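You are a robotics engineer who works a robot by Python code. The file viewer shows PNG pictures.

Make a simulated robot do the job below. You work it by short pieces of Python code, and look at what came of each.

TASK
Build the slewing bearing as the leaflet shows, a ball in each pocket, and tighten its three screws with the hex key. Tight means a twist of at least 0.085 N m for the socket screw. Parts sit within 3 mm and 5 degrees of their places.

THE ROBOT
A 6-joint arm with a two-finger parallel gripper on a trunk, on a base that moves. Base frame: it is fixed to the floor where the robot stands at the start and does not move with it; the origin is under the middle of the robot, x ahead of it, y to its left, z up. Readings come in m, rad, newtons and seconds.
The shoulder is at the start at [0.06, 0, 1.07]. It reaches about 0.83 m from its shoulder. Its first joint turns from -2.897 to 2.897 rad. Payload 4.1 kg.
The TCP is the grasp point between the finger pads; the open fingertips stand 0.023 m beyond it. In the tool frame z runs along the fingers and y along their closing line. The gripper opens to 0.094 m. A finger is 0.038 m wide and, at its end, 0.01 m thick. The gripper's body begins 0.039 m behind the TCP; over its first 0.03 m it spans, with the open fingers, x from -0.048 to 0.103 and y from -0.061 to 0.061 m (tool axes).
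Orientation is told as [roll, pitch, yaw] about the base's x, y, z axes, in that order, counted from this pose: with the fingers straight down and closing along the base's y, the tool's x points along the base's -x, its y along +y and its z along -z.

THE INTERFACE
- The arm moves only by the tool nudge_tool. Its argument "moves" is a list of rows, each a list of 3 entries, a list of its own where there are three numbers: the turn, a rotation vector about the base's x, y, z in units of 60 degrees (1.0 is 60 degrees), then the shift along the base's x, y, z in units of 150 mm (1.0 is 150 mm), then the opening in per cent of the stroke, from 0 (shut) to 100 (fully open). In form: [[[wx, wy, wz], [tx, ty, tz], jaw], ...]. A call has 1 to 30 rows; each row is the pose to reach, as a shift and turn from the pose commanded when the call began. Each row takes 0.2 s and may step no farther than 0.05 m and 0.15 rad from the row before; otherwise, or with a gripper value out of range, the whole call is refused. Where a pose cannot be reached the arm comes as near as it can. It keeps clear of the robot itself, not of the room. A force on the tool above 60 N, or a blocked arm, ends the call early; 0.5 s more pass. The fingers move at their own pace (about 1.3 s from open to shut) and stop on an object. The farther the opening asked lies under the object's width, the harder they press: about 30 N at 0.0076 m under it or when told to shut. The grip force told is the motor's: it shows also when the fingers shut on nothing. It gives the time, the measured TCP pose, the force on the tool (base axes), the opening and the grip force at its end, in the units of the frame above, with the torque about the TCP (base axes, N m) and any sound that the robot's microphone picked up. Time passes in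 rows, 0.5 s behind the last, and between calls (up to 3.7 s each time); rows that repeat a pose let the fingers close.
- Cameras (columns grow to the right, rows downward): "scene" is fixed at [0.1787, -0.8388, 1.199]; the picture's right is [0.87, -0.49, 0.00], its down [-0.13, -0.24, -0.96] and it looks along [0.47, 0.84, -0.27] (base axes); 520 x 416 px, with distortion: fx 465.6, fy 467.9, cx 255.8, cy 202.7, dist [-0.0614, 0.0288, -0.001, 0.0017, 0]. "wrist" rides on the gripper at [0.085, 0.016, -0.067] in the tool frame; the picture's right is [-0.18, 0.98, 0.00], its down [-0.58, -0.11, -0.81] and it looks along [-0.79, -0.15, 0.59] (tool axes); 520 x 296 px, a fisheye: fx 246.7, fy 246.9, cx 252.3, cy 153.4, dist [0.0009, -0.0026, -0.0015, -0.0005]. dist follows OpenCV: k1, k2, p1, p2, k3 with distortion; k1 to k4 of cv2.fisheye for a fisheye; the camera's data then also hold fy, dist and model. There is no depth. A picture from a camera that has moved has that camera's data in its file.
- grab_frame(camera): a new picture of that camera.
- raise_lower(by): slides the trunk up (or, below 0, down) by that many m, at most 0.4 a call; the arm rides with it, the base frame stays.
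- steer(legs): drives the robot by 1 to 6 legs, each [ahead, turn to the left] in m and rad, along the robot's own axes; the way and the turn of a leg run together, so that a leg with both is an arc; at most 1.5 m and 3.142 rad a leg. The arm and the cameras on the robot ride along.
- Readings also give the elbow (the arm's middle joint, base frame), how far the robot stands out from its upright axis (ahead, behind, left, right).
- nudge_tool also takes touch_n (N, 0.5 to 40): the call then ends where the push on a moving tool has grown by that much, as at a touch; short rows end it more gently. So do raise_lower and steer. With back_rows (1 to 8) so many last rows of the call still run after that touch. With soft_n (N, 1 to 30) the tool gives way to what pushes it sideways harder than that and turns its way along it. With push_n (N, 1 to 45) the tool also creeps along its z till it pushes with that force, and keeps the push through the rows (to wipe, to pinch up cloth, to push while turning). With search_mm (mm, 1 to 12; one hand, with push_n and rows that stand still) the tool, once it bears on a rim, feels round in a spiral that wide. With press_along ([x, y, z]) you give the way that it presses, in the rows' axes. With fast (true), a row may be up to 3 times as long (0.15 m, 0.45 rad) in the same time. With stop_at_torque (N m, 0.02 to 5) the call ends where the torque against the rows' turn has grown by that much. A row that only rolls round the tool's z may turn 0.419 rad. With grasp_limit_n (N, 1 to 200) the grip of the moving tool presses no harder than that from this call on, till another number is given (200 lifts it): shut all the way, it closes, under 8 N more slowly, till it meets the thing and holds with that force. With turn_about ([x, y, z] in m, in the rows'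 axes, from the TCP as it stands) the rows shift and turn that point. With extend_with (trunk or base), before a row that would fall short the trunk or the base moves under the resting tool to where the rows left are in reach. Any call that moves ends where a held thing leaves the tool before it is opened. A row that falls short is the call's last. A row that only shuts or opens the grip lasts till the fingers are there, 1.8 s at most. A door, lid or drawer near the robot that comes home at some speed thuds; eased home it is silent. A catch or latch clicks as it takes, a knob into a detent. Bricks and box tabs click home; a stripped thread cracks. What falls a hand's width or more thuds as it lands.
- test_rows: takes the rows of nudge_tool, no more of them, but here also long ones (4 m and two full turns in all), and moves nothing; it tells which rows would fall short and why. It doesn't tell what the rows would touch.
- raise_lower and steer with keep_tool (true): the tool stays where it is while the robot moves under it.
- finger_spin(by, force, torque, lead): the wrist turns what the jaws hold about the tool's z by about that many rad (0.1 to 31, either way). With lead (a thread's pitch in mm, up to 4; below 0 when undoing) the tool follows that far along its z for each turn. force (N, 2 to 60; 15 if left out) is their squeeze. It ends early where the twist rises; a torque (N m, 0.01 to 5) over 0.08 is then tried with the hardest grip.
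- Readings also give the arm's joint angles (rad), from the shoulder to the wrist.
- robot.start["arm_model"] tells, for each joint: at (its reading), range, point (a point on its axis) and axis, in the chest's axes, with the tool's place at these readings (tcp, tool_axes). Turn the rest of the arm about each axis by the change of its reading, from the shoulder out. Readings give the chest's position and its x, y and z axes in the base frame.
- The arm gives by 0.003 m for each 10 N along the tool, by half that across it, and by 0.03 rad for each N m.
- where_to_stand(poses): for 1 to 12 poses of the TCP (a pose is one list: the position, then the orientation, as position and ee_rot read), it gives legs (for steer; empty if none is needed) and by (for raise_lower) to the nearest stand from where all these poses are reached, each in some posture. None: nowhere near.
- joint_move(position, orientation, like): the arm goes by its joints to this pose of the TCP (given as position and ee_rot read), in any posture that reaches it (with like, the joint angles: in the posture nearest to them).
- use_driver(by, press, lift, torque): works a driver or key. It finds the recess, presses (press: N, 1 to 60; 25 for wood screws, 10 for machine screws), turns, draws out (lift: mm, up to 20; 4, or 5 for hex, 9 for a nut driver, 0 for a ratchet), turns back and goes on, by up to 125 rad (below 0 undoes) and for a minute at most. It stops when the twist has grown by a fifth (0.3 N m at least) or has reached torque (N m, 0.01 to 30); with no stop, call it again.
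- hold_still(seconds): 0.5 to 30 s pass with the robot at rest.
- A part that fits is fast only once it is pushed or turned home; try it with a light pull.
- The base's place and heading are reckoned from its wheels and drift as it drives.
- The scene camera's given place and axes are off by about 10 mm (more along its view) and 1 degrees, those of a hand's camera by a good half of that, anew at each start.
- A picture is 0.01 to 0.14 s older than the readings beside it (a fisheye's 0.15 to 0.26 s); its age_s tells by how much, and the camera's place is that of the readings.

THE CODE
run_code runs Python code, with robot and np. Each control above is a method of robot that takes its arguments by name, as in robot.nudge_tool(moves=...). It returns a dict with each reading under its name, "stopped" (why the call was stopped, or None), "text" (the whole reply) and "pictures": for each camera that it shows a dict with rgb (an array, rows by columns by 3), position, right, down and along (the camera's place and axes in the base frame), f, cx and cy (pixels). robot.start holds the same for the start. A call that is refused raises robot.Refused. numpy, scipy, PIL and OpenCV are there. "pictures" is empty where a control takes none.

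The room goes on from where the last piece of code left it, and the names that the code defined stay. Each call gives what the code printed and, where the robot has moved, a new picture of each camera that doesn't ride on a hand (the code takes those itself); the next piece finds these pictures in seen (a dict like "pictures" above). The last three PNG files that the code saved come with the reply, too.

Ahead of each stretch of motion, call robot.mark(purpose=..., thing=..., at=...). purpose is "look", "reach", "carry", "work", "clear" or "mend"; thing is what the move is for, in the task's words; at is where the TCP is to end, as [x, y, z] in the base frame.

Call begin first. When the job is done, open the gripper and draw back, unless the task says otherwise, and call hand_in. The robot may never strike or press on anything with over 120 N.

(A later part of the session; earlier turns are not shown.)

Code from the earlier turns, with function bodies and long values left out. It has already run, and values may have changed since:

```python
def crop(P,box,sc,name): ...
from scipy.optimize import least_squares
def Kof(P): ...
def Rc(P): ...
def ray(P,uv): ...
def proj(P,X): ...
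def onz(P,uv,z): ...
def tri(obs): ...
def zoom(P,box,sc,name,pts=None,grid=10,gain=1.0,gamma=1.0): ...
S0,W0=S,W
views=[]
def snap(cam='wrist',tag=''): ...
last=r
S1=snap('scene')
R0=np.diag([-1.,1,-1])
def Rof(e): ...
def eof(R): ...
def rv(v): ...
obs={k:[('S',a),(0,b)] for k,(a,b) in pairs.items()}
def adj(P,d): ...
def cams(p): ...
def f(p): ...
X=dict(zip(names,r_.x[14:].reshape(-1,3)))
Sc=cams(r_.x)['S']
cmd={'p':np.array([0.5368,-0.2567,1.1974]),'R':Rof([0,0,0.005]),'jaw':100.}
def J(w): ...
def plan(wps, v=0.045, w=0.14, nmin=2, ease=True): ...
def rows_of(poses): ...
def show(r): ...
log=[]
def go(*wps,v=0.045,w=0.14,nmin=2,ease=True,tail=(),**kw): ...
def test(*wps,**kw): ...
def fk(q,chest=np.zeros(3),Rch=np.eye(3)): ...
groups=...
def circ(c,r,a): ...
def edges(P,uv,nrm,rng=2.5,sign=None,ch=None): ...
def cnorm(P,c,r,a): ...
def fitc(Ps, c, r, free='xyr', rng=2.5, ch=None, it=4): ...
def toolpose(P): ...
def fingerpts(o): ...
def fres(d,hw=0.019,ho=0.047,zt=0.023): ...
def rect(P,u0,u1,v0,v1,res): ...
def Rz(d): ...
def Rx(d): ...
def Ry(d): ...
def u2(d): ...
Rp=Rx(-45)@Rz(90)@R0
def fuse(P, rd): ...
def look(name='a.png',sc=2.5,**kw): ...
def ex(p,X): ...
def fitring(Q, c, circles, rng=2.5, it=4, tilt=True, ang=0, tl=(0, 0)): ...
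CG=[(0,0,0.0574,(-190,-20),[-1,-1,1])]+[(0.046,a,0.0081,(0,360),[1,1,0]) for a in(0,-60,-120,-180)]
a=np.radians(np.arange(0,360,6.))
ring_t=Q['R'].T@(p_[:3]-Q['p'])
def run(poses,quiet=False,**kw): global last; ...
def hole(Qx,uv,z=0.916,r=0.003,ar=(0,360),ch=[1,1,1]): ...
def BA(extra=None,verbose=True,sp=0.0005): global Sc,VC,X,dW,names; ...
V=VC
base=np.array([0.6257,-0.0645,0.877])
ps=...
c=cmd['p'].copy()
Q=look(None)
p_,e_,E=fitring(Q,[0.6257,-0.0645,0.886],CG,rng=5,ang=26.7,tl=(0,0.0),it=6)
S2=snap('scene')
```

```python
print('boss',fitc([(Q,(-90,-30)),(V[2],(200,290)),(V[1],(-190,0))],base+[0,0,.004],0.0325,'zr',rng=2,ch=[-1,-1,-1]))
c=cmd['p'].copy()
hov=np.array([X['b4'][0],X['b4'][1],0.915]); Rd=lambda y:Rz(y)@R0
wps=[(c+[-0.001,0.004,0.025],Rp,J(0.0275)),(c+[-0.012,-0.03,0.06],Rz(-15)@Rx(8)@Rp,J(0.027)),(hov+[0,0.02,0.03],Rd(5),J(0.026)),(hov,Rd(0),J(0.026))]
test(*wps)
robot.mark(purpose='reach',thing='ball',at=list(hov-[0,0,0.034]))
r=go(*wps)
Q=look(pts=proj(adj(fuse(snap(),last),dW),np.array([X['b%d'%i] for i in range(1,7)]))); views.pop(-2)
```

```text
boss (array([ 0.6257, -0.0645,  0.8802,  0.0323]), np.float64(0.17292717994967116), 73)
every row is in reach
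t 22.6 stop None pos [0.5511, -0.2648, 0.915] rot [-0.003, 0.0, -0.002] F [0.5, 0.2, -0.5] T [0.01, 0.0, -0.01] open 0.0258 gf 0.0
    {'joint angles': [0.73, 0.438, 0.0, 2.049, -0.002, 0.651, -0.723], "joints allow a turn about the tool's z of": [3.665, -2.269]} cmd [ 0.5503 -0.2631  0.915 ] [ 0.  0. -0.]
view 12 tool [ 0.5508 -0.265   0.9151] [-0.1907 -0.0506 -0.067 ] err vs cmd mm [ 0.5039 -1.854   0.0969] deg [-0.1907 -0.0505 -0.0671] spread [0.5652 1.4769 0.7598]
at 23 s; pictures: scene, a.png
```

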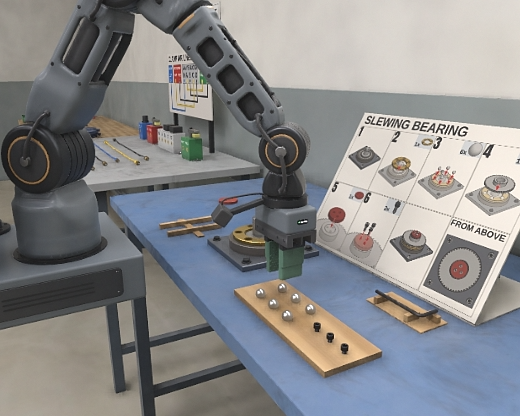

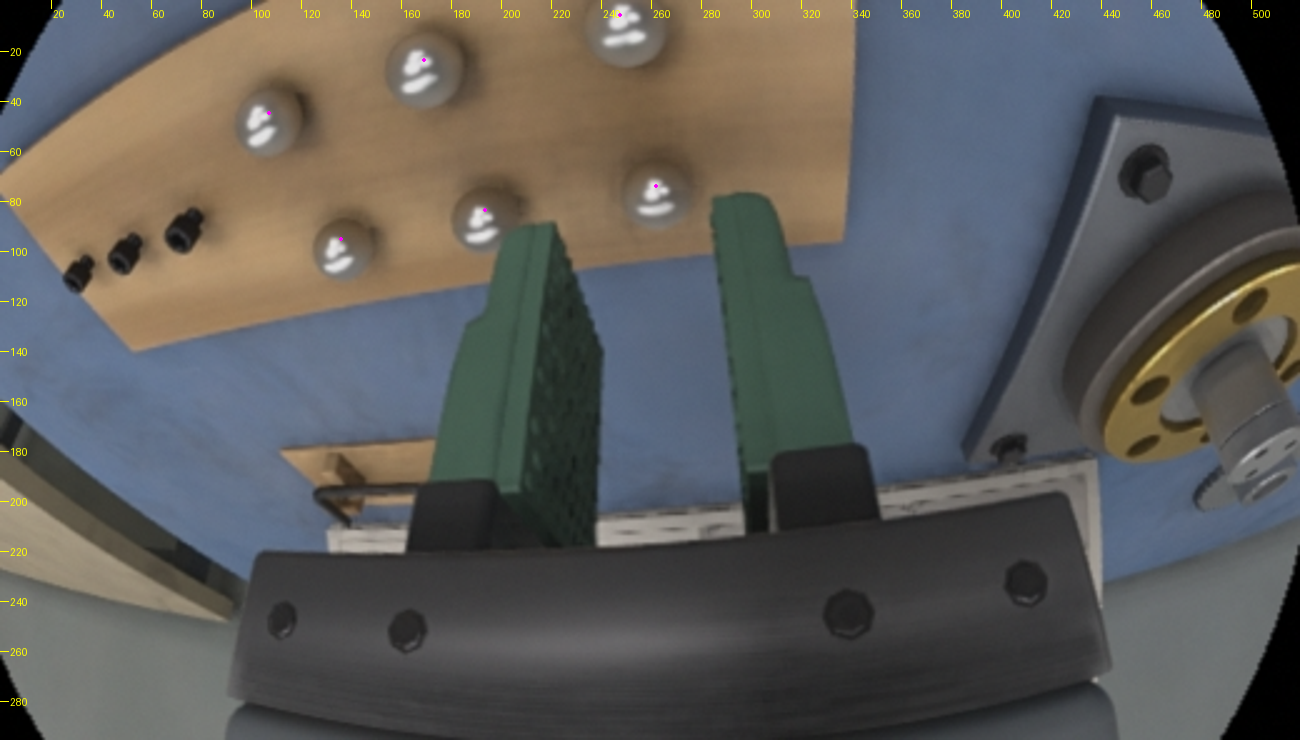

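```python
print(len(views))
def fits(Q,uv,rpx,ar=(0,360),rng=2.5,ch=None,it=4):
    # sphere outline: returns centre pixel, angular radius
    d=ray(Q,uv); al=rpx/Q['f']; a=np.radians(np.arange(ar[0],ar[1],6.))
    def cone(d,al):
        e1=Q['right']-d*(d@Q['right']); e1/=np.linalg.norm(e1); e2=np.cross(d,e1)
        return proj(Q,Q['position']+np.cos(al)*d+np.sin(al)*(np.cos(a)[:,None]*e1+np.sin(a)[:,None]*e2))
    p=np.r_[uv,al]
    for _ in range(it):
        u=cone(ray(Q,p[:2]),p[2]); n=cone(ray(Q,p[:2]),p[2]*1.05)-u; n/=np.linalg.norm(n,axis=1)[:,None]
        e,ok=edges(Q,u,n,rng,ch=ch)
        s=least_squares(lambda x:(((cone(ray(Q,x[:2]),x[2])-e)*n).sum(1))[ok],p,loss='cauchy',f_scale=0.3,x_scale=[1,1,.004]); p=s.x; rng=max(1.5,rng*.8)
    return p,e[ok],np.median(np.abs(s.fun))
EE=[]
for k,uv,rp in [('b1',(249.5,10.5),16),('b2',(169,27),15),('b3',(106.5,48),13),('b4',(262,77),13.5),('b5',(194,87),13),('b6',(136.5,99),12)]:
    p,E,e=fits(Q,uv,rp,ch=[2,0,-3],ar=(0,360) if k!='b5' else (80,360)); EE.append(E); print(k,p,e,'dia',2*np.sin(p[2])*np.linalg.norm(X[k]-Q['position']),onz(Q,p[:2],0.8625))
    obs[k]=[o for o in obs[k] if o[0]!=11]+[(11,tuple(p[:2]))]
zoom(Q,(10,0,290,145),4.6,'a.png',pts=np.concatenate(EE))
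zoom(Q,(15,70,95,125),14,'b.png',gamma=0.6)
zoom(Q,(370,25,520,215),6,'c.png')
```

```text
12
b1 [249.9012  10.7233   0.0633] 0.09746866757490748 dia 0.015202574038556753 [ 0.512  -0.262   0.8625]
b2 [169.4783  28.2095   0.0578] 0.15767168356009784 dia 0.015017938792023016 [ 0.5109 -0.3024  0.8625]
b3 [106.6205  49.202    0.0494] 0.13383216978795354 dia 0.014820242664103518 [ 0.5097 -0.343   0.8625]
b4 [262.5166  78.2685   0.0534] 0.20252672879625516 dia 0.014856709590773448 [ 0.5527 -0.2633  0.8625]
b5 [193.7451  89.5615   0.0473] 0.23295008502517056 dia 0.013877818631977935 [ 0.5521 -0.3041  0.8625]
b6 [137.1265 100.3865   0.0444] 0.20655060859544466 dia 0.014634824039487916 [ 0.5504 -0.3441  0.8625]
at 23 s; pictures: a.png, b.png, c.png
```

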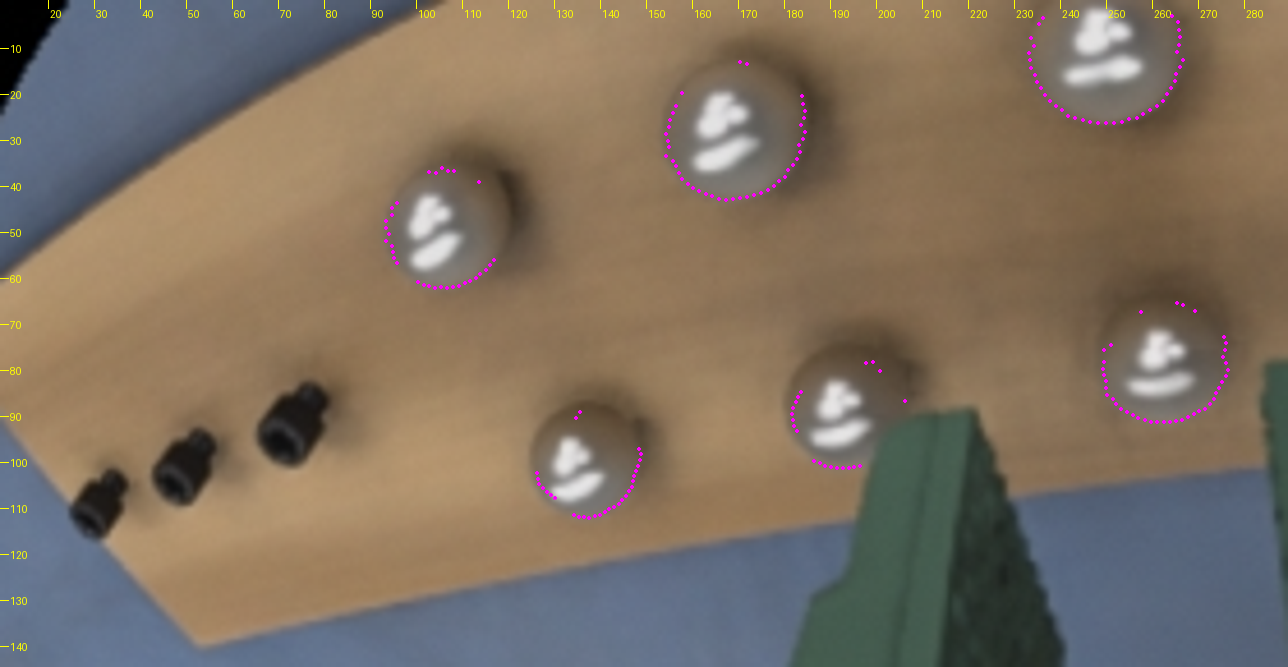

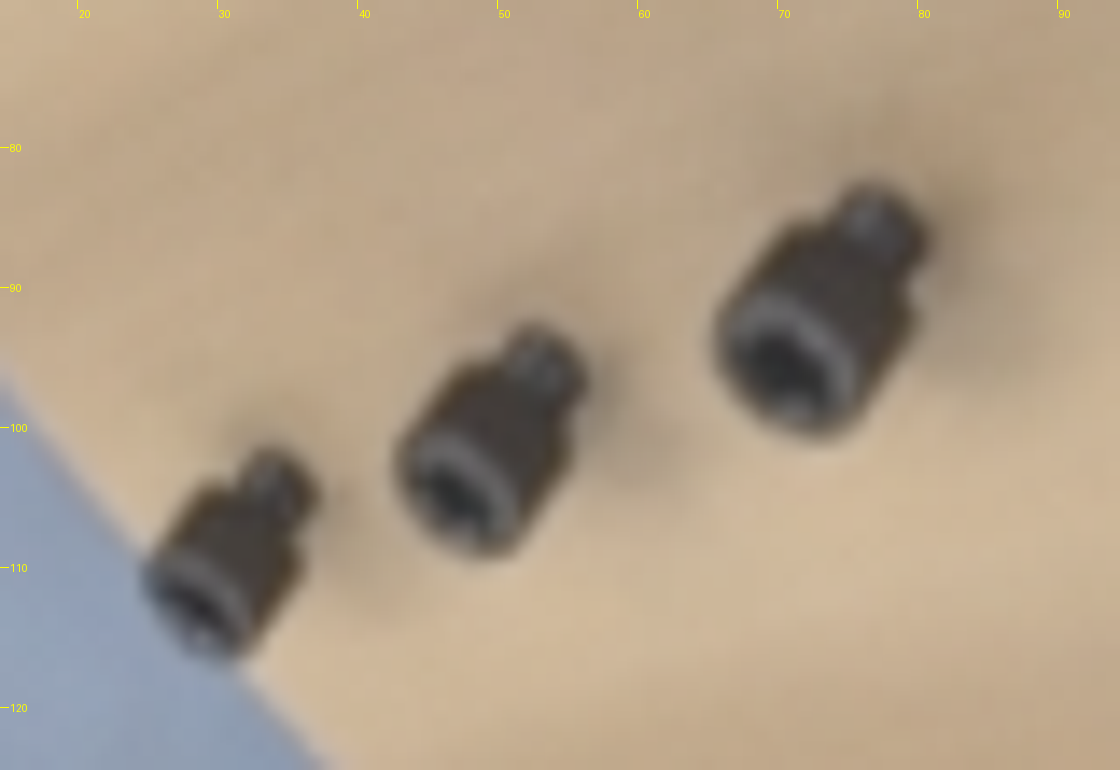

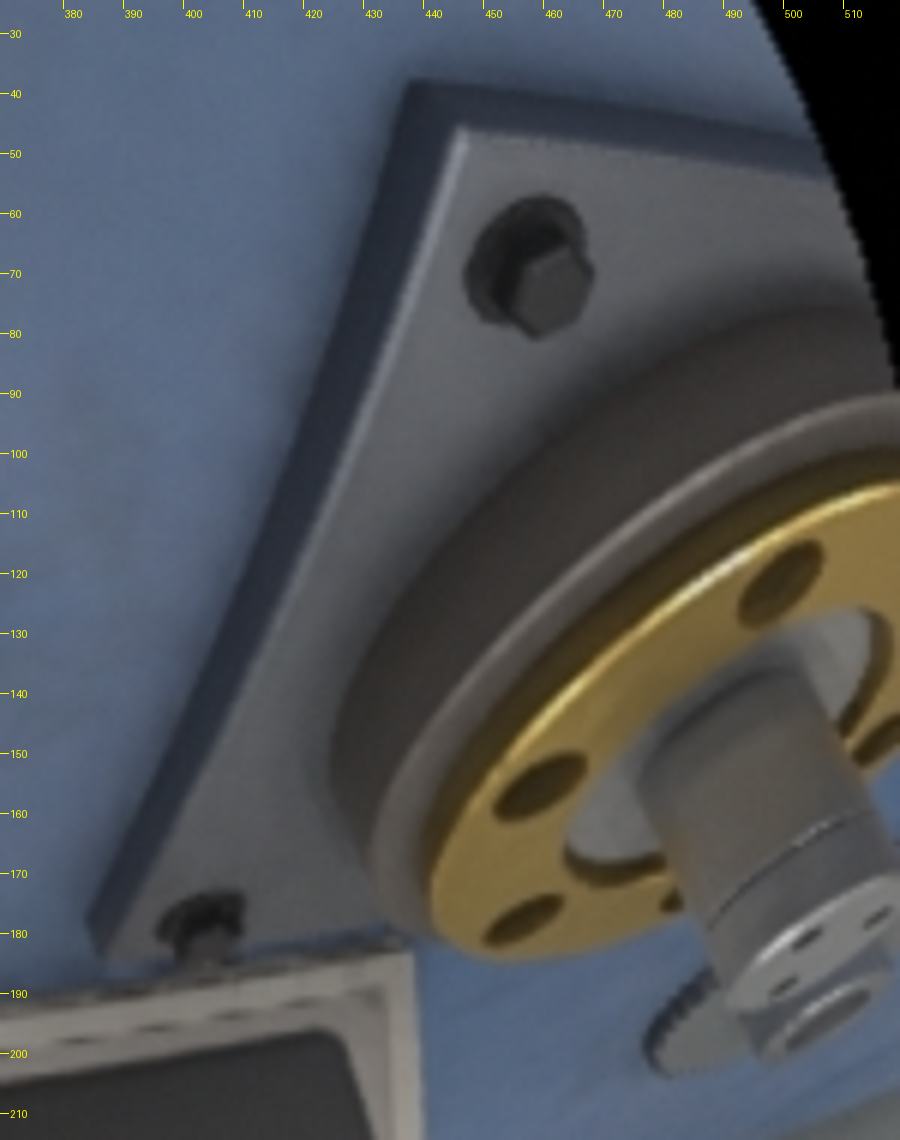

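```python
obs['tray_br'].append((11,(52.5,140))); obs['tray_bl'].append((11,(336.5,96)))
obs['plate_fr'].append((11,(446,46))); obs['btop_fr'].append((11,(461.5,73.5)))
obs['pA'].append((11,(500,189))); obs['pB'].append((11,(504,181))); obs['pC'].append((11,(515.7,177.3)))
obs['s1']=[('S',(316.8,323.6)),(0,(208,78.3)),(11,(70.8,95.7))]
obs['s2']=[('S',(330,334)),(0,(193.7,80.8)),(11,(47.3,104.7))]
obs['s3']=[('S',(344.3,345)),(0,(179.8,83.5)),(11,(28.7,112.6))]
obs['key_short'].append((11,(139,208)))
obs['leaf_l'].append((11,(438,183)))
obs['q_267']=[(10,tuple(proj(adj(views[10],dW),p_[:3]+0.046*u2(266.78)))),(11,(459.5,155.5))]
obs['q_207']=[(10,tuple(proj(adj(views[10],dW),p_[:3]+0.046*u2(206.78)))),(11,(499.5,121.7))]
obs['q_327']=[(10,tuple(proj(adj(views[10],dW),p_[:3]+0.046*u2(326.78)))),(11,(456.7,177.7))]
obs['pA'].append((10,hole(adj(views[10],dW),(136.7,161))));obs['pB'].append((10,hole(adj(views[10],dW),(163.7,136.3))))
groups.append(['q_267','q_207','q_327'])
BA(ex); V=VC
```

```text
cost 96.64882084643632 S [-0.0011  0.0069 -0.0008  0.0058 -0.0003  0.0045] W [-0.0022 -0.0021  0.0087  0.0049 -0.011   0.0035] [0.0011 0.0005 0.0181] fing [-0.1993 -0.258   0.0666  0.824   0.081  -0.0266  0.1898 -0.0911  0.124  -0.4363 -0.1661  0.0937]
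view 0 [0.036  0.0117 0.4341] [-1.7014 -0.5975  0.1383]
view 1 [ 0.2286 -0.0387 -0.526 ] [ 0.0379 -0.2108 -0.7111]
view 2 [-1.5901  0.0051  0.7567] [ 0.4631  0.6219 -1.1094]
view 3 [ 0.167  -0.5675  0.773 ] [ 1.194  -1.134   2.5991]
view 5 [0.4661 0.4371 0.3954] [-0.2619 -0.5468 -0.5534]
view 6 [ 0.5029 -0.1894 -0.8281] [-0.4213 -0.1684 -0.1762]
view 7 [0.111  0.1427 0.075 ] [-0.2005 -0.05   -0.1479]
view 10 [ 0.1035  0.1001 -0.0004] [-0.1061 -0.0288 -0.1075]
view 11 [-0.9585  0.2853 -1.1599] [2.543  0.2189 0.6342]
plate_fr [ 0.5393 -0.1464  0.8575] [0.5 0.3 0.7 0.2 0.3]
plate_fl [0.5445 0.0218 0.8575] [0.3 0.4 0.2]
plate_br [ 0.7077 -0.1512  0.8577] [0.5 0.8 0.3 0.1 0.5 0.2]
bolt_fr [ 0.5536 -0.1334  0.8653] [0.4 0.5]
bolt_fl [0.5573 0.0047 0.8653] [0.2 0.2]
bolt_br [ 0.6906 -0.1371  0.8653] [0.3 0.4 0.1]
cap [0.7302 0.3009 0.854 ] [0.3 0.1 0.3]
cage [0.5509 0.1369 0.8645] [0.1 0.1]
b1 [ 0.5103 -0.2616  0.8623] [0.4 0.1 1.1 0.2]
b2 [ 0.5093 -0.3017  0.862 ] [0.1 0.1 0. ]
b3 [ 0.5082 -0.3421  0.862 ] [0.3 0.4 0. ]
b4 [ 0.5507 -0.2628  0.8621] [0.2 0.3 0.1 0.1]
b5 [ 0.5498 -0.3031  0.8623] [0.5 0.3 0.3]
b6 [ 0.5484 -0.3431  0.8619] [0.4 0.4 0.2]
s1 [ 0.5266 -0.3877  0.8657] [0.2 0.2 0.1]
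s2 [ 0.5256 -0.4177  0.8656] [0.2 0.2 0.1]
s3 [ 0.5246 -0.4479  0.8658] [0.3 0.  0.1]
tray_fl [ 0.4874 -0.215   0.8538] [0.1 0.3 0.5]
tray_fr [ 0.4804 -0.4667  0.8542] [0.2 0.3]
tray_br [ 0.569  -0.4699  0.8548] [0.5 0.4 0.2 0.4]
tray_bl [ 0.5774 -0.2182  0.8541] [1.3 0.4 1.2 0.3]
key_long [ 0.6717 -0.349   0.8628] [0.3 0.1 0.3]
key_short [ 0.7023 -0.4432  0.8628] [0.3 0.2 0.7 0.3]
key_bend [ 0.6708 -0.4397  0.8628] [0.1 0.3 0.3]
post [ 0.6255 -0.0645  0.9172] [0.3 0.1]
boss [ 0.6255 -0.0652  0.8798] [0.2 0.2]
gearhub [0.8174 0.1537 0.8707] [0.2 0.5 0.4]
leaf_l [ 0.7396 -0.062   0.8512] [0.7 0.2 0.5 0.4]
leaf_r [ 0.7349 -0.4834  0.8515] [0.4 0.5 0.4 0.5]
h1 [0.5581 0.0925 0.8674] [0.2 0.1 0.7 0.1]
h2 [0.5941 0.1212 0.8671] [0.3 0.1 0.2 0.2 0.4]
h3 [0.5873 0.1667 0.8674] [0.3 0.2 0.1 0.1]
h4 [0.5445 0.1836 0.8675] [0.2 0.1 0.3]
plate_bl [0.7125 0.0177 0.8576] [0.3 1.3 0.6]
h5 [0.5083 0.1545 0.8675] [0.3 0.1]
h6 [0.5153 0.1092 0.8674] [0.2 0.1]
pA [ 0.6367 -0.0649  0.9174] [0.3 0.4 0.1 0.1 0.1 0. ]
pB [ 0.62   -0.0739  0.9174] [0.3 0.1 0.1 0.1 0.2 0. ]
pC [ 0.6208 -0.0548  0.9173] [0.2 0.2 0.3]
btop_fr [ 0.5548 -0.1319  0.8652] [0.3 0.3 0.3 0.5 0.2]
btop_br [ 0.6928 -0.1348  0.8649] [0.3 0.1 1.3 0.4]
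q_267 [ 0.6232 -0.1107  0.8844] [0. 0.]
q_207 [ 0.5845 -0.0855  0.8843] [0.  0.1]
q_327 [ 0.6643 -0.0899  0.8844] [0.  0.1]
at 23 s; pictures: none, as the robot has not moved
```

```python
boff=np.array([0.0007,-0.0002,0.0008])
def ballpose(k): return X[k]+boff+[0,0,0.020]
ringc=np.array([0.6255,-0.0647,0.885])
def pocket(ang): return ringc+0.046*u2(ang)
g=ballpose('b4')
robot.mark(purpose='reach',thing='ball',at=list(g))
r=go((g,Rd(0),J(0.023)),v=0.015,tail=[J(0.0105)])
Q=look('b.png')
p,E,e=fits(Q,proj(Q,Q['p']+Q['R']@[0,0,0.020]),16.5,ch=[2,0,-3],rng=3); d=ray(Q,p[:2]); bc=Q['position']+d*0.0075/np.sin(p[2]); print('ball in tool',Q['R'].T@(bc-Q['p']),Q['R'].T@(onz(Q,p[:2],0.8628)-Q['p']),e)
if r['gripper_force']>5 and r['opening']>0.011:
    t=pocket(26.8)+[0,0,0.0245]
    robot.mark(purpose='carry',thing='ball',at=list(t))
    r=go((g+[0.003,0.01,0.04],),(g+[0.06,0.12,0.082],Rd(18)),(t+[-0.002,-0.008,0.045],Rd(26.8)),(t+[0,0,0.012],))
    Q=look(pts=None)
```

```text
t 24.2 stop None pos [0.5509, -0.2625, 0.8844] rot [-0.003, 0.0, -0.002] F [-0.1, 0.2, 1.0] T [-0.01, -0.02, -0.03] open 0.0146 gf 14.8
    {'joint angles': [0.726, 0.511, 0.0, 2.058, -0.002, 0.569, -0.717], "joints allow a turn about the tool's z of": [3.665, -2.269]} cmd [ 0.5514 -0.263   0.8829] [0. 0. 0.]
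view 12 tool [ 0.5507 -0.2623  0.8839] [-0.1523 -0.0885 -0.1077] err vs cmd mm [-0.7298  0.7409  0.9922] deg [-0.1524 -0.0884 -0.1078] spread [0.3364 0.4701 0.7835]
ball in tool [0.0048 0.0007 0.0144] [-0.0019 -0.0004  0.0211] 0.111154035160343
t 26.6 stop None pos [0.6666, -0.0427, 0.9195] rot [-0.003, 0.0, 0.468] F [-1.0, -0.9, 0.8] T [-0.01, 0.02, -0.02] open 0.0145 gf 15.0
    {'joint angles': [0.11, 0.468, 0.0, 1.979, 0.0, 0.696, -0.572], "joints allow a turn about the tool's z of": [3.491, -2.443]} cmd [ 0.6666 -0.044   0.9215] [0.     0.     0.4677]
view 13 tool [ 0.6665 -0.0426  0.9193] [-0.0116  0.0323 26.7869] err vs cmd mm [-0.0257  1.3262 -2.2087] deg [-0.0249  0.0236 -0.013 ] spread [1.0461 0.4284 0.3761]
at 27 s; pictures: scene, b.png, a.png
```

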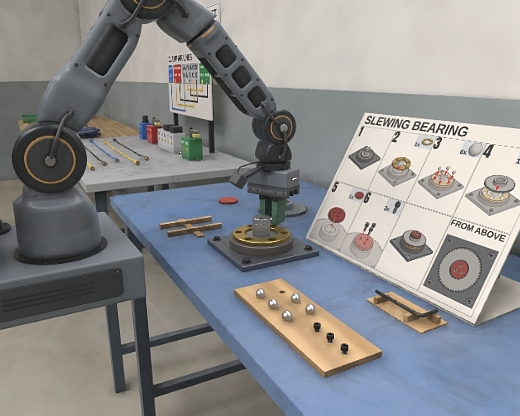

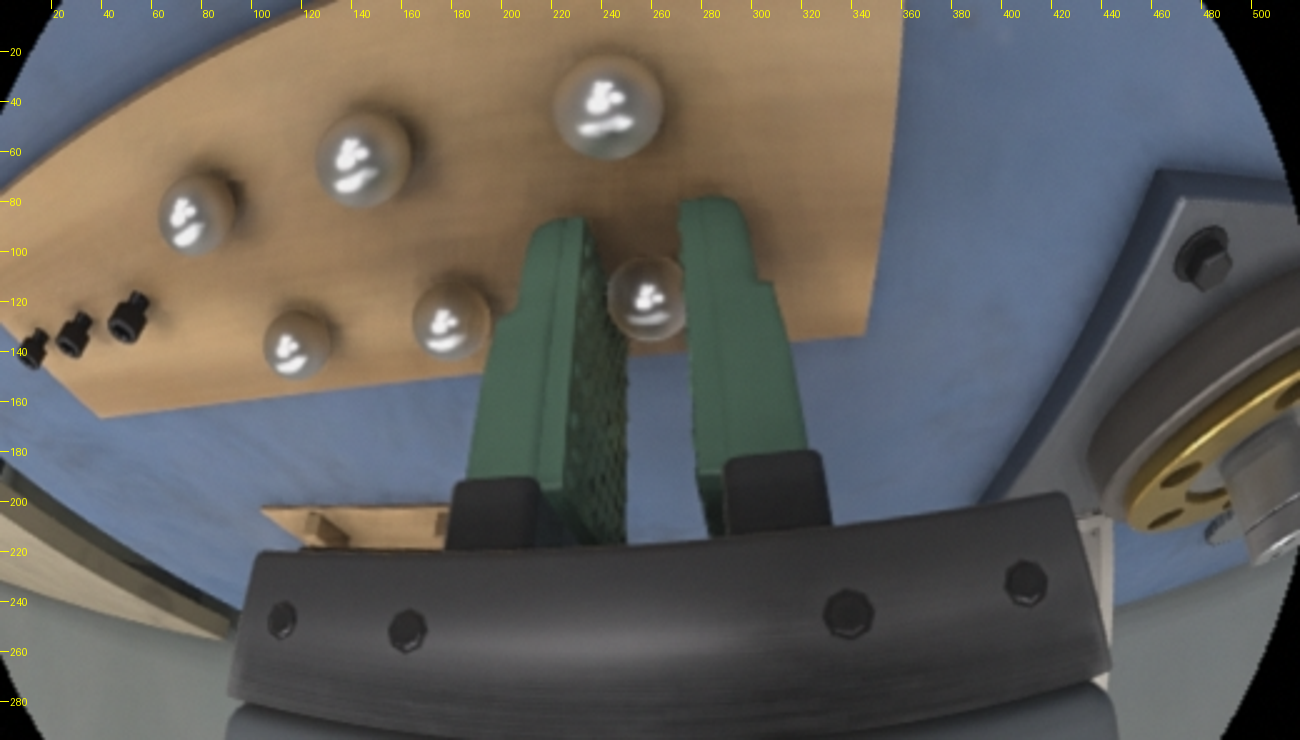

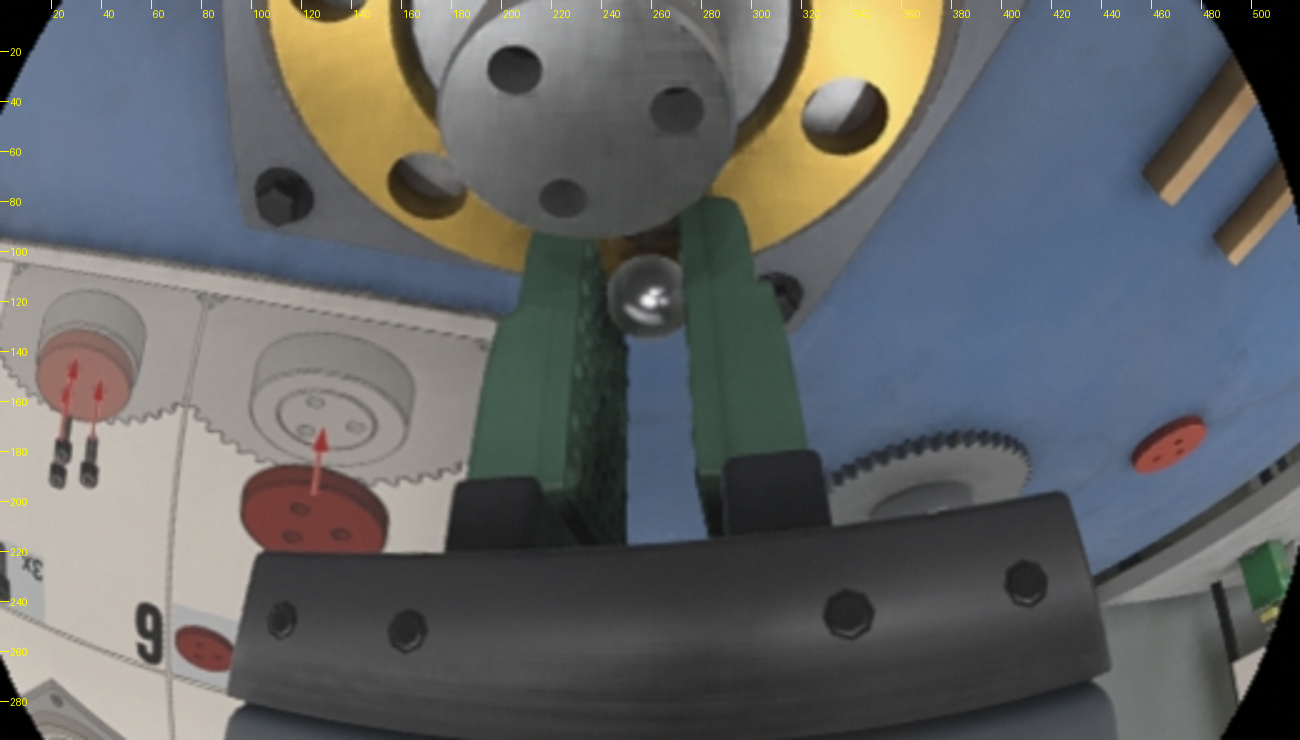

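```python
p,E,e=fits(Q,(259,118),16.8,ar=(30,330),rng=2); d=ray(Q,p[:2]); print(p,e)
for dia in(0.015,0.0155,0.016): print(dia,Q['R'].T@(Q['position']+d*dia/2/np.sin(p[2])-Q['p']))
for k,uv in dict(pA=(224.5,78.7),pB=(205.3,27.3),pC=(270.2,43.5)).items():
    f_=fitc([(Q,(0,360))],onz(Q,uv,0.9172),0.003,'xyr',rng=2,ch=[1,1,1]); print(k,f_); obs[k].append((13,tuple(proj(Q,f_[0][:3]))))
print('post',fitc([(Q,(-70,120))],[0.6257,-0.0645,0.9172],0.0175,'xyr',rng=3))
f_=fitc([(Q,(0,360))],pocket(86.8),0.0081,'xyr',rng=3,ch=[1,1,-1]); print(f_,pocket(86.8))
p_,e_,E2=fitring(Q,ringc,[(0,0,0.0574,(-110,-35),[-1,-1,1]),(0,0,0.0574,(30,90),[-1,-1,1]),(0.046,60,0.0081,(0,360),[1,1,-1]),(0.046,-60,0.0081,(-150,30),[1,1,-1])],rng=3,ang=26.8,tilt=False); print(p_[:3],np.degrees(p_[3:]),e_)
zoom(Q,(100,0,390,145),4.5,'a.png',pts=np.r_[E,E2,proj(Q,circ(pocket(26.8),0.0081,a))])
```

```text
[259.2309 118.1674   0.0692] 0.16171595700169877
0.015 [0.0037 0.0004 0.016 ]
0.0155 [ 0.0011 -0.      0.0186]
0.016 [-0.0014 -0.0004  0.0211]
pA (array([ 0.6359, -0.0634,  0.9172,  0.003 ]), np.float64(0.08404816802311682), 90)
pB (array([ 0.6198, -0.0721,  0.9172,  0.003 ]), np.float64(0.055029315592130805), 90)
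pC (array([ 0.6203, -0.0537,  0.9172,  0.003 ]), np.float64(0.1167707143035775), 90)
post (array([ 0.6249, -0.063 ,  0.9172,  0.0171]), np.float64(0.2569688407217439), 43)
(array([ 0.6275, -0.0186,  0.885 ,  0.008 ]), np.float64(0.07318615059377835), 90) [ 0.6281 -0.0188  0.885 ]
[ 0.6261 -0.0631  0.8823] [ 0.     -0.     26.9542] 0.17176718246419204
at 27 s; pictures: a.png
```

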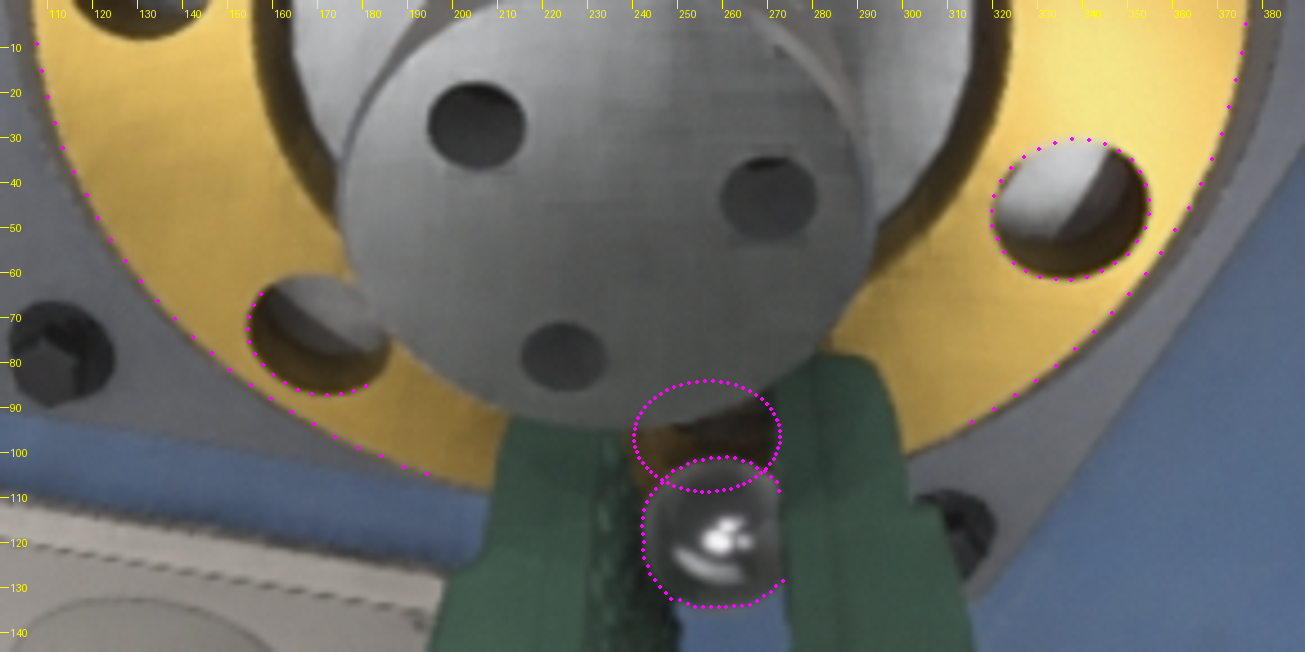

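```python
r=go((cmd['p']+[0.0006,0.0004,-0.012],),v=0.008,tail=[J(0.0195)])
Q=look()
S2=snap('scene'); zoom(S2,(205,180,320,275),9,'b.png')
```

```text
t 27.7 stop None pos [0.6679, -0.0425, 0.9119] rot [0.0, 0.0, 0.468] F [-0.6, 0.1, 5.4] T [-0.03, 0.02, -0.01] open 0.0193 gf 0.0
    {'joint angles': [0.108, 0.489, 0.0, 1.979, 0.0, 0.674, -0.571], "joints allow a turn about the tool's z of": [3.491, -2.443]} cmd [ 0.6672 -0.0436  0.9095] [0.     0.     0.4677]
view 14 tool [ 0.667  -0.0428  0.9111] [-0.0187 -0.0071 26.7974] err vs cmd mm [-0.1788  0.7538  1.6241] deg [-0.0135 -0.0148 -0.0026] spread [1.5183 1.7808 1.1875]
at 28 s; pictures: scene, a.png, b.png
```

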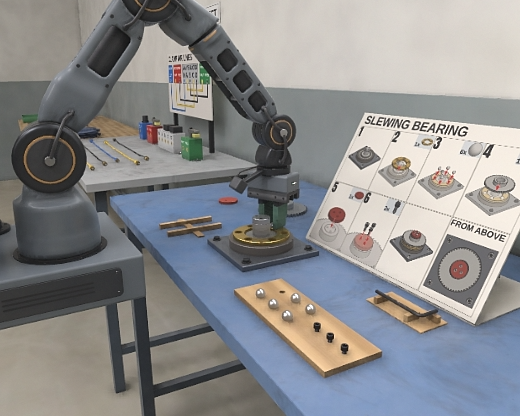

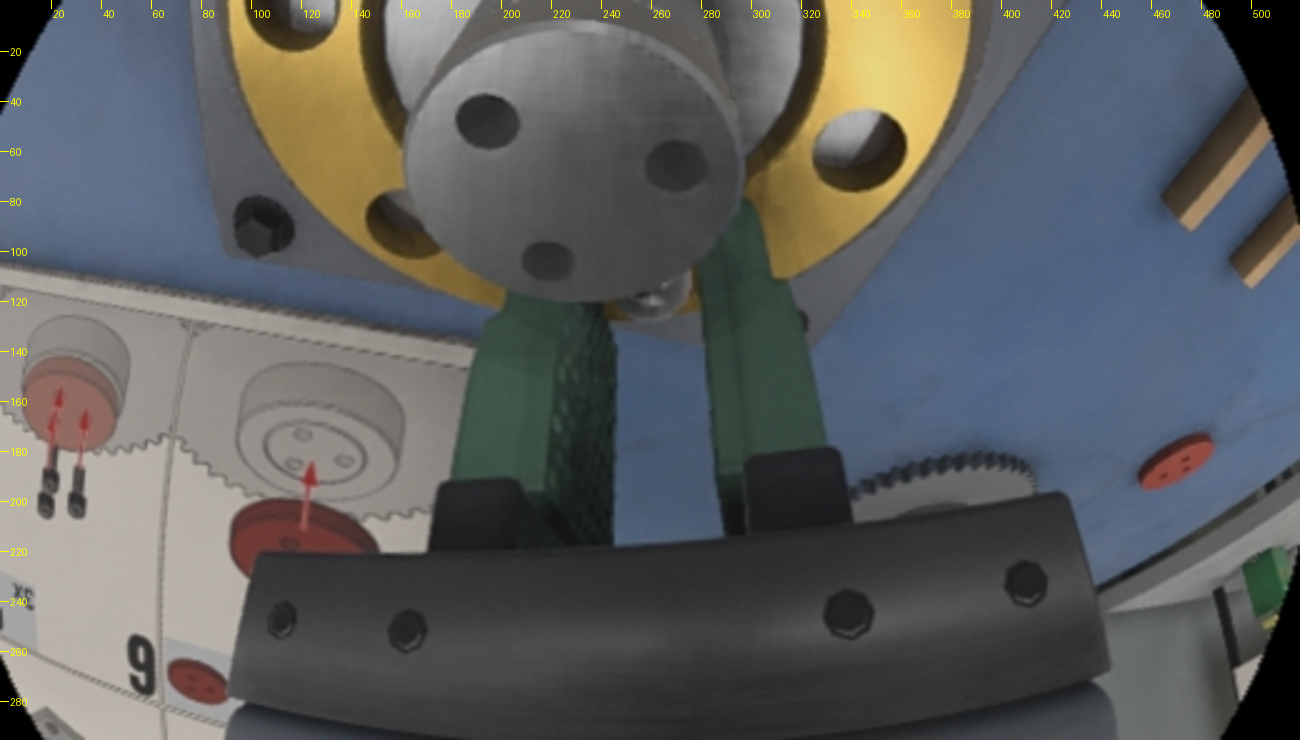

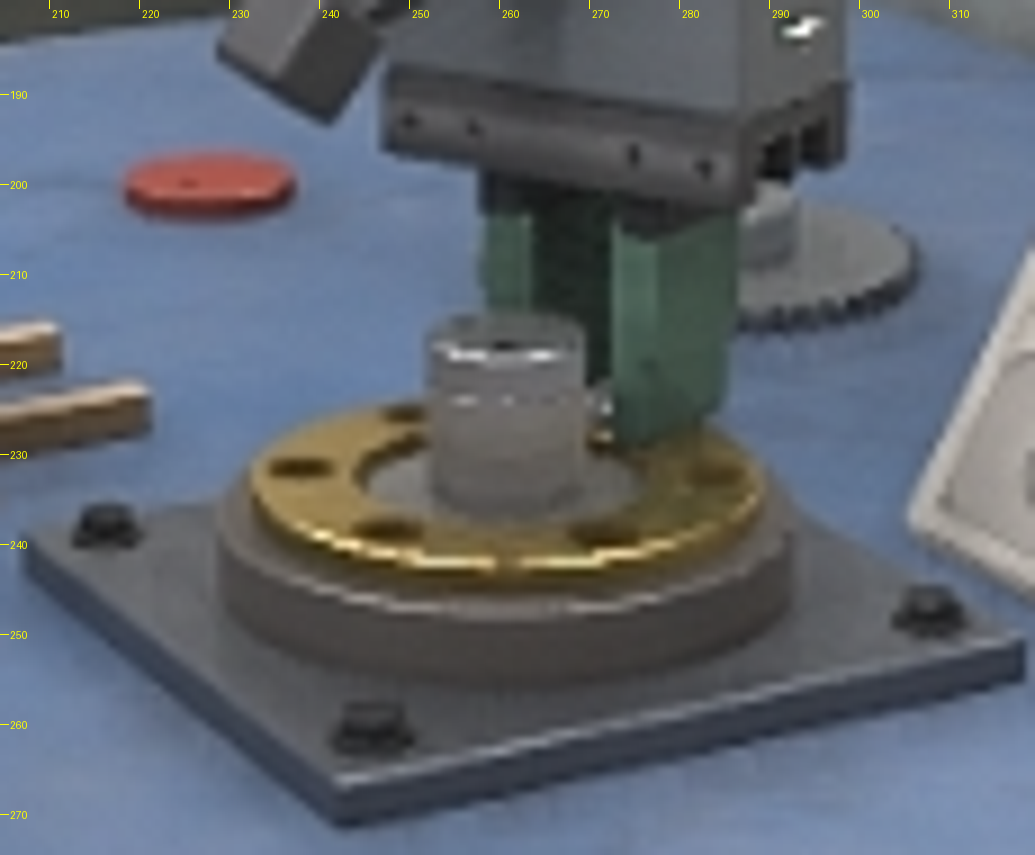

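```python
p_,e_,E2=fitring(Q,ringc,[(0,0,0.0574,(-120,-35),[-1,-1,1]),(0,0,0.0574,(35,100),[-1,-1,1]),(0.046,60,0.0081,(0,360),[1,1,-1]),(0.046,-60,0.0081,(-150,30),[1,1,-1])],rng=4,ang=26.8,tilt=False); print(p_[:3],np.degrees(p_[3:]),e_)
H=[]
for k,uv in dict(pA=(218.7,103.8),pB=(194.8,48),pC=(269.8,66)).items():
    f_=fitc([(Q,(0,360))],onz(Q,uv,0.9172),0.003,'xyr',rng=2,ch=[1,1,1]); H.append(f_[0][:3]); obs[k].append((14,tuple(proj(Q,f_[0][:3]))))
H=np.array(H); print(H.mean(0),np.linalg.norm(H-H.mean(0),axis=1))
def fw(Q,o): return Q['p']+(fingerpts(o)*[0.0181/0.019,1,1])@Q['R'].T
zoom(S2,(240,190,300,250),18,'a.png',pts=np.r_[proj(Sc,fw(Q,0.0193)),proj(Sc,circ(ringc,0.0574,a))])
zoom(S1,(235,35,320,100),13,'b.png',pts=proj(Sc,fw(views[1],0.094)))
zoom(S0,(105,35,185,105),13,'c.png',pts=proj(Sc,fw(views[0],0.094)))
```

```text
[ 0.6267 -0.0639  0.8861] [ 0.     -0.     26.9777] 0.17936364013167178
[ 0.6285 -0.0637  0.9172] [0.0114 0.0114 0.0114]
at 28 s; pictures: a.png, b.png, c.png
```

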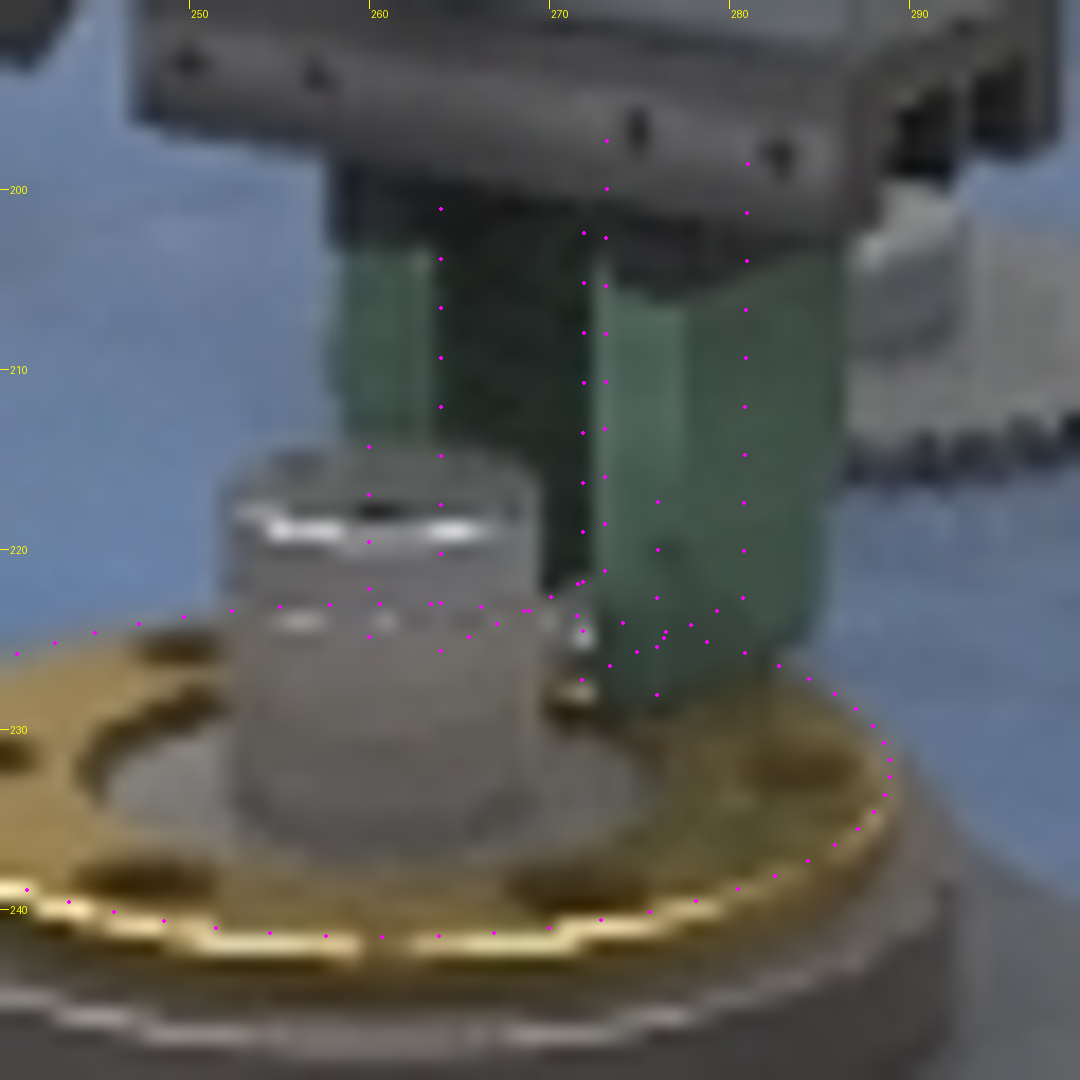

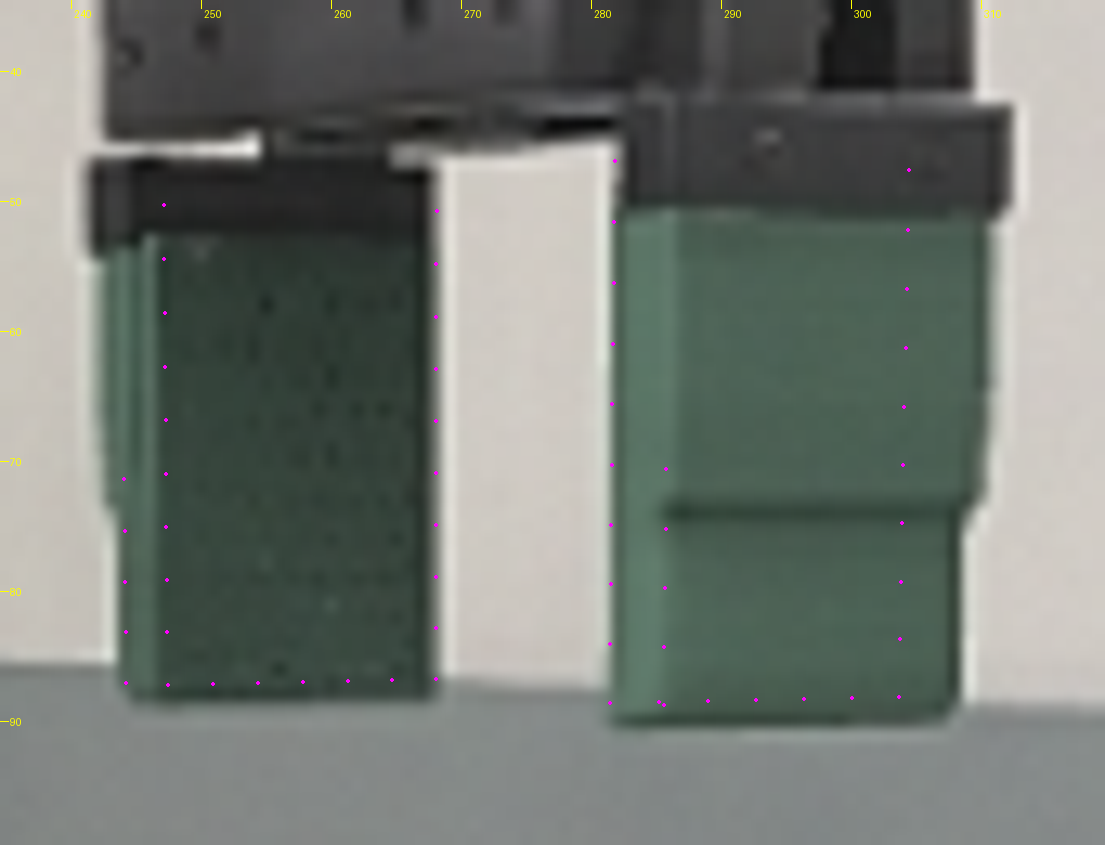

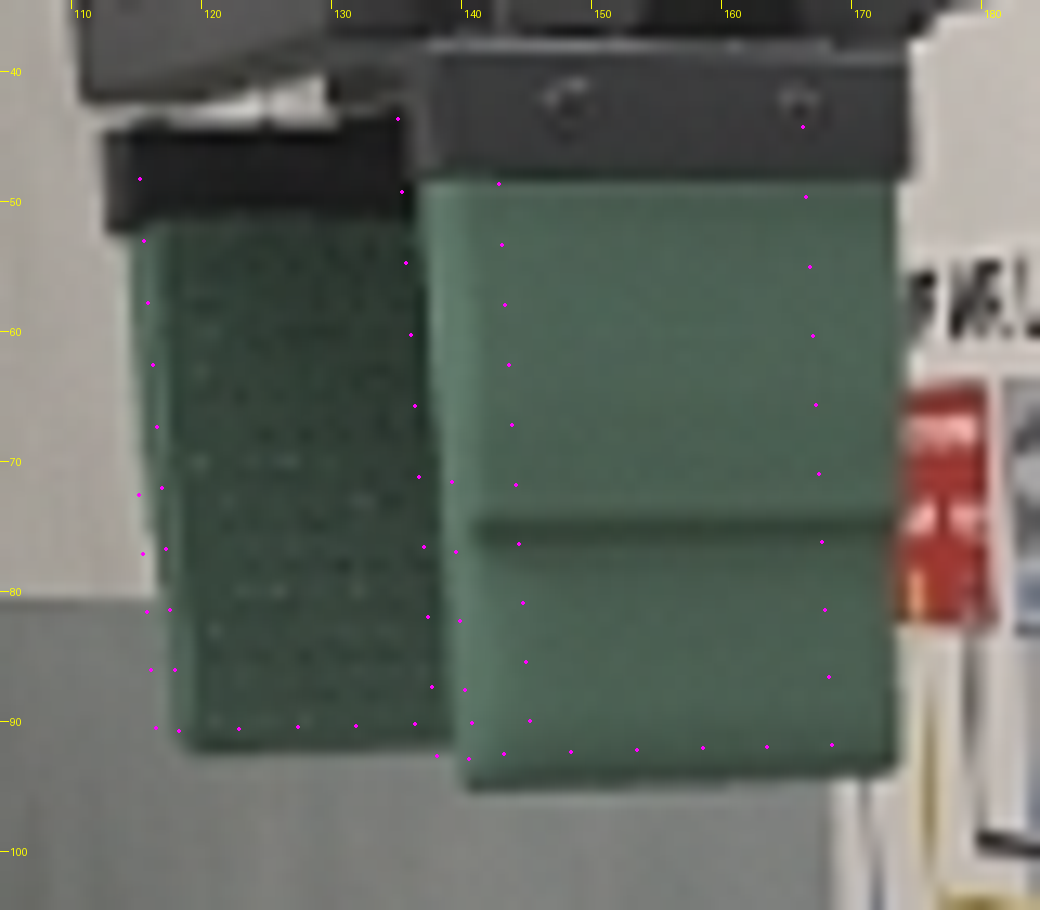

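```python
G=robot.grab_frame(camera='wrist')['pictures']['wrist']; print(G['age_s'],toolpose(G)[0],views[14]['src'],views[14]['age_s'])
G=adj(G,dW); H=[]
for k,uv in dict(pA=(218.7,103.8),pB=(194.8,48),pC=(269.8,66)).items():
    f_=fitc([(G,(0,360))],onz(G,uv,0.9172),0.003,'xyr',rng=3,ch=[1,1,1]); H.append(f_[0][:3]); print(proj(G,f_[0][:3]),obs[k][-1])
H=np.array(H); print(H.mean(0),np.linalg.norm(H-H.mean(0),axis=1))
p_,e_,E2=fitring(G,ringc,[(0,0,0.0574,(-120,-35),[-1,-1,1]),(0,0,0.0574,(35,100),[-1,-1,1]),(0.046,60,0.0081,(0,360),[1,1,-1]),(0.046,-60,0.0081,(-150,30),[1,1,-1])],rng=4,ang=26.8,tilt=False); print(p_[:3],np.degrees(p_[3:]),e_)
for c_,l in log[-6:]: print(c_['p'],l['time_s'],l['position'],l['chest position'],l['trunk travel left (down, up)'])
zoom(G,(0,0,520,296),2.5,'a.png')
```

```text
0.199 [ 0.6667 -0.0438  0.9108] (array([ 0.6667, -0.0438,  0.9108]), array([ 0.6679, -0.0425,  0.9119]), array([ 0.6664, -0.0421,  0.9107])) 0.199
[218.7652 104.3136] (14, (np.float64(218.8193730398935), np.float64(104.35881749730947)))
[194.4987  48.494 ] (14, (np.float64(194.51234777495046), np.float64(48.49106074681583)))
[270.0029  66.2712] (14, (np.float64(269.988454758562), np.float64(66.27513394657132)))
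[ 0.6278 -0.0647  0.9172] [0.0113 0.0113 0.0113]
[ 0.6264 -0.065   0.8857] [ 0.     -0.     26.9676] 0.18906089266102227
[ 0.5793 -0.0614  0.9138] 18.3 [0.5786, -0.0611, 0.9143] [0.1921, 0.0005, 1.0695] [-0.5, 0.09]
[ 0.5788 -0.0614  0.9143] 19.1 [0.5794, -0.062, 0.9143] [0.1917, 0.0006, 1.0695] [-0.5, 0.09]
[ 0.5503 -0.2631  0.915 ] 22.6 [0.5511, -0.2648, 0.915] [0.1919, 0.0005, 1.0695] [-0.5, 0.09]
[ 0.5514 -0.263   0.8829] 24.2 [0.5509, -0.2625, 0.8844] [0.1919, 0.0004, 1.0695] [-0.5, 0.09]
[ 0.6666 -0.044   0.9215] 26.6 [0.6666, -0.0427, 0.9195] [0.192, 0.0005, 1.0695] [-0.5, 0.09]
[ 0.6672 -0.0436  0.9095] 27.7 [0.6679, -0.0425, 0.9119] [0.1916, 0.0005, 1.0696] [-0.5, 0.09]
at 28 s; pictures: a.png
```

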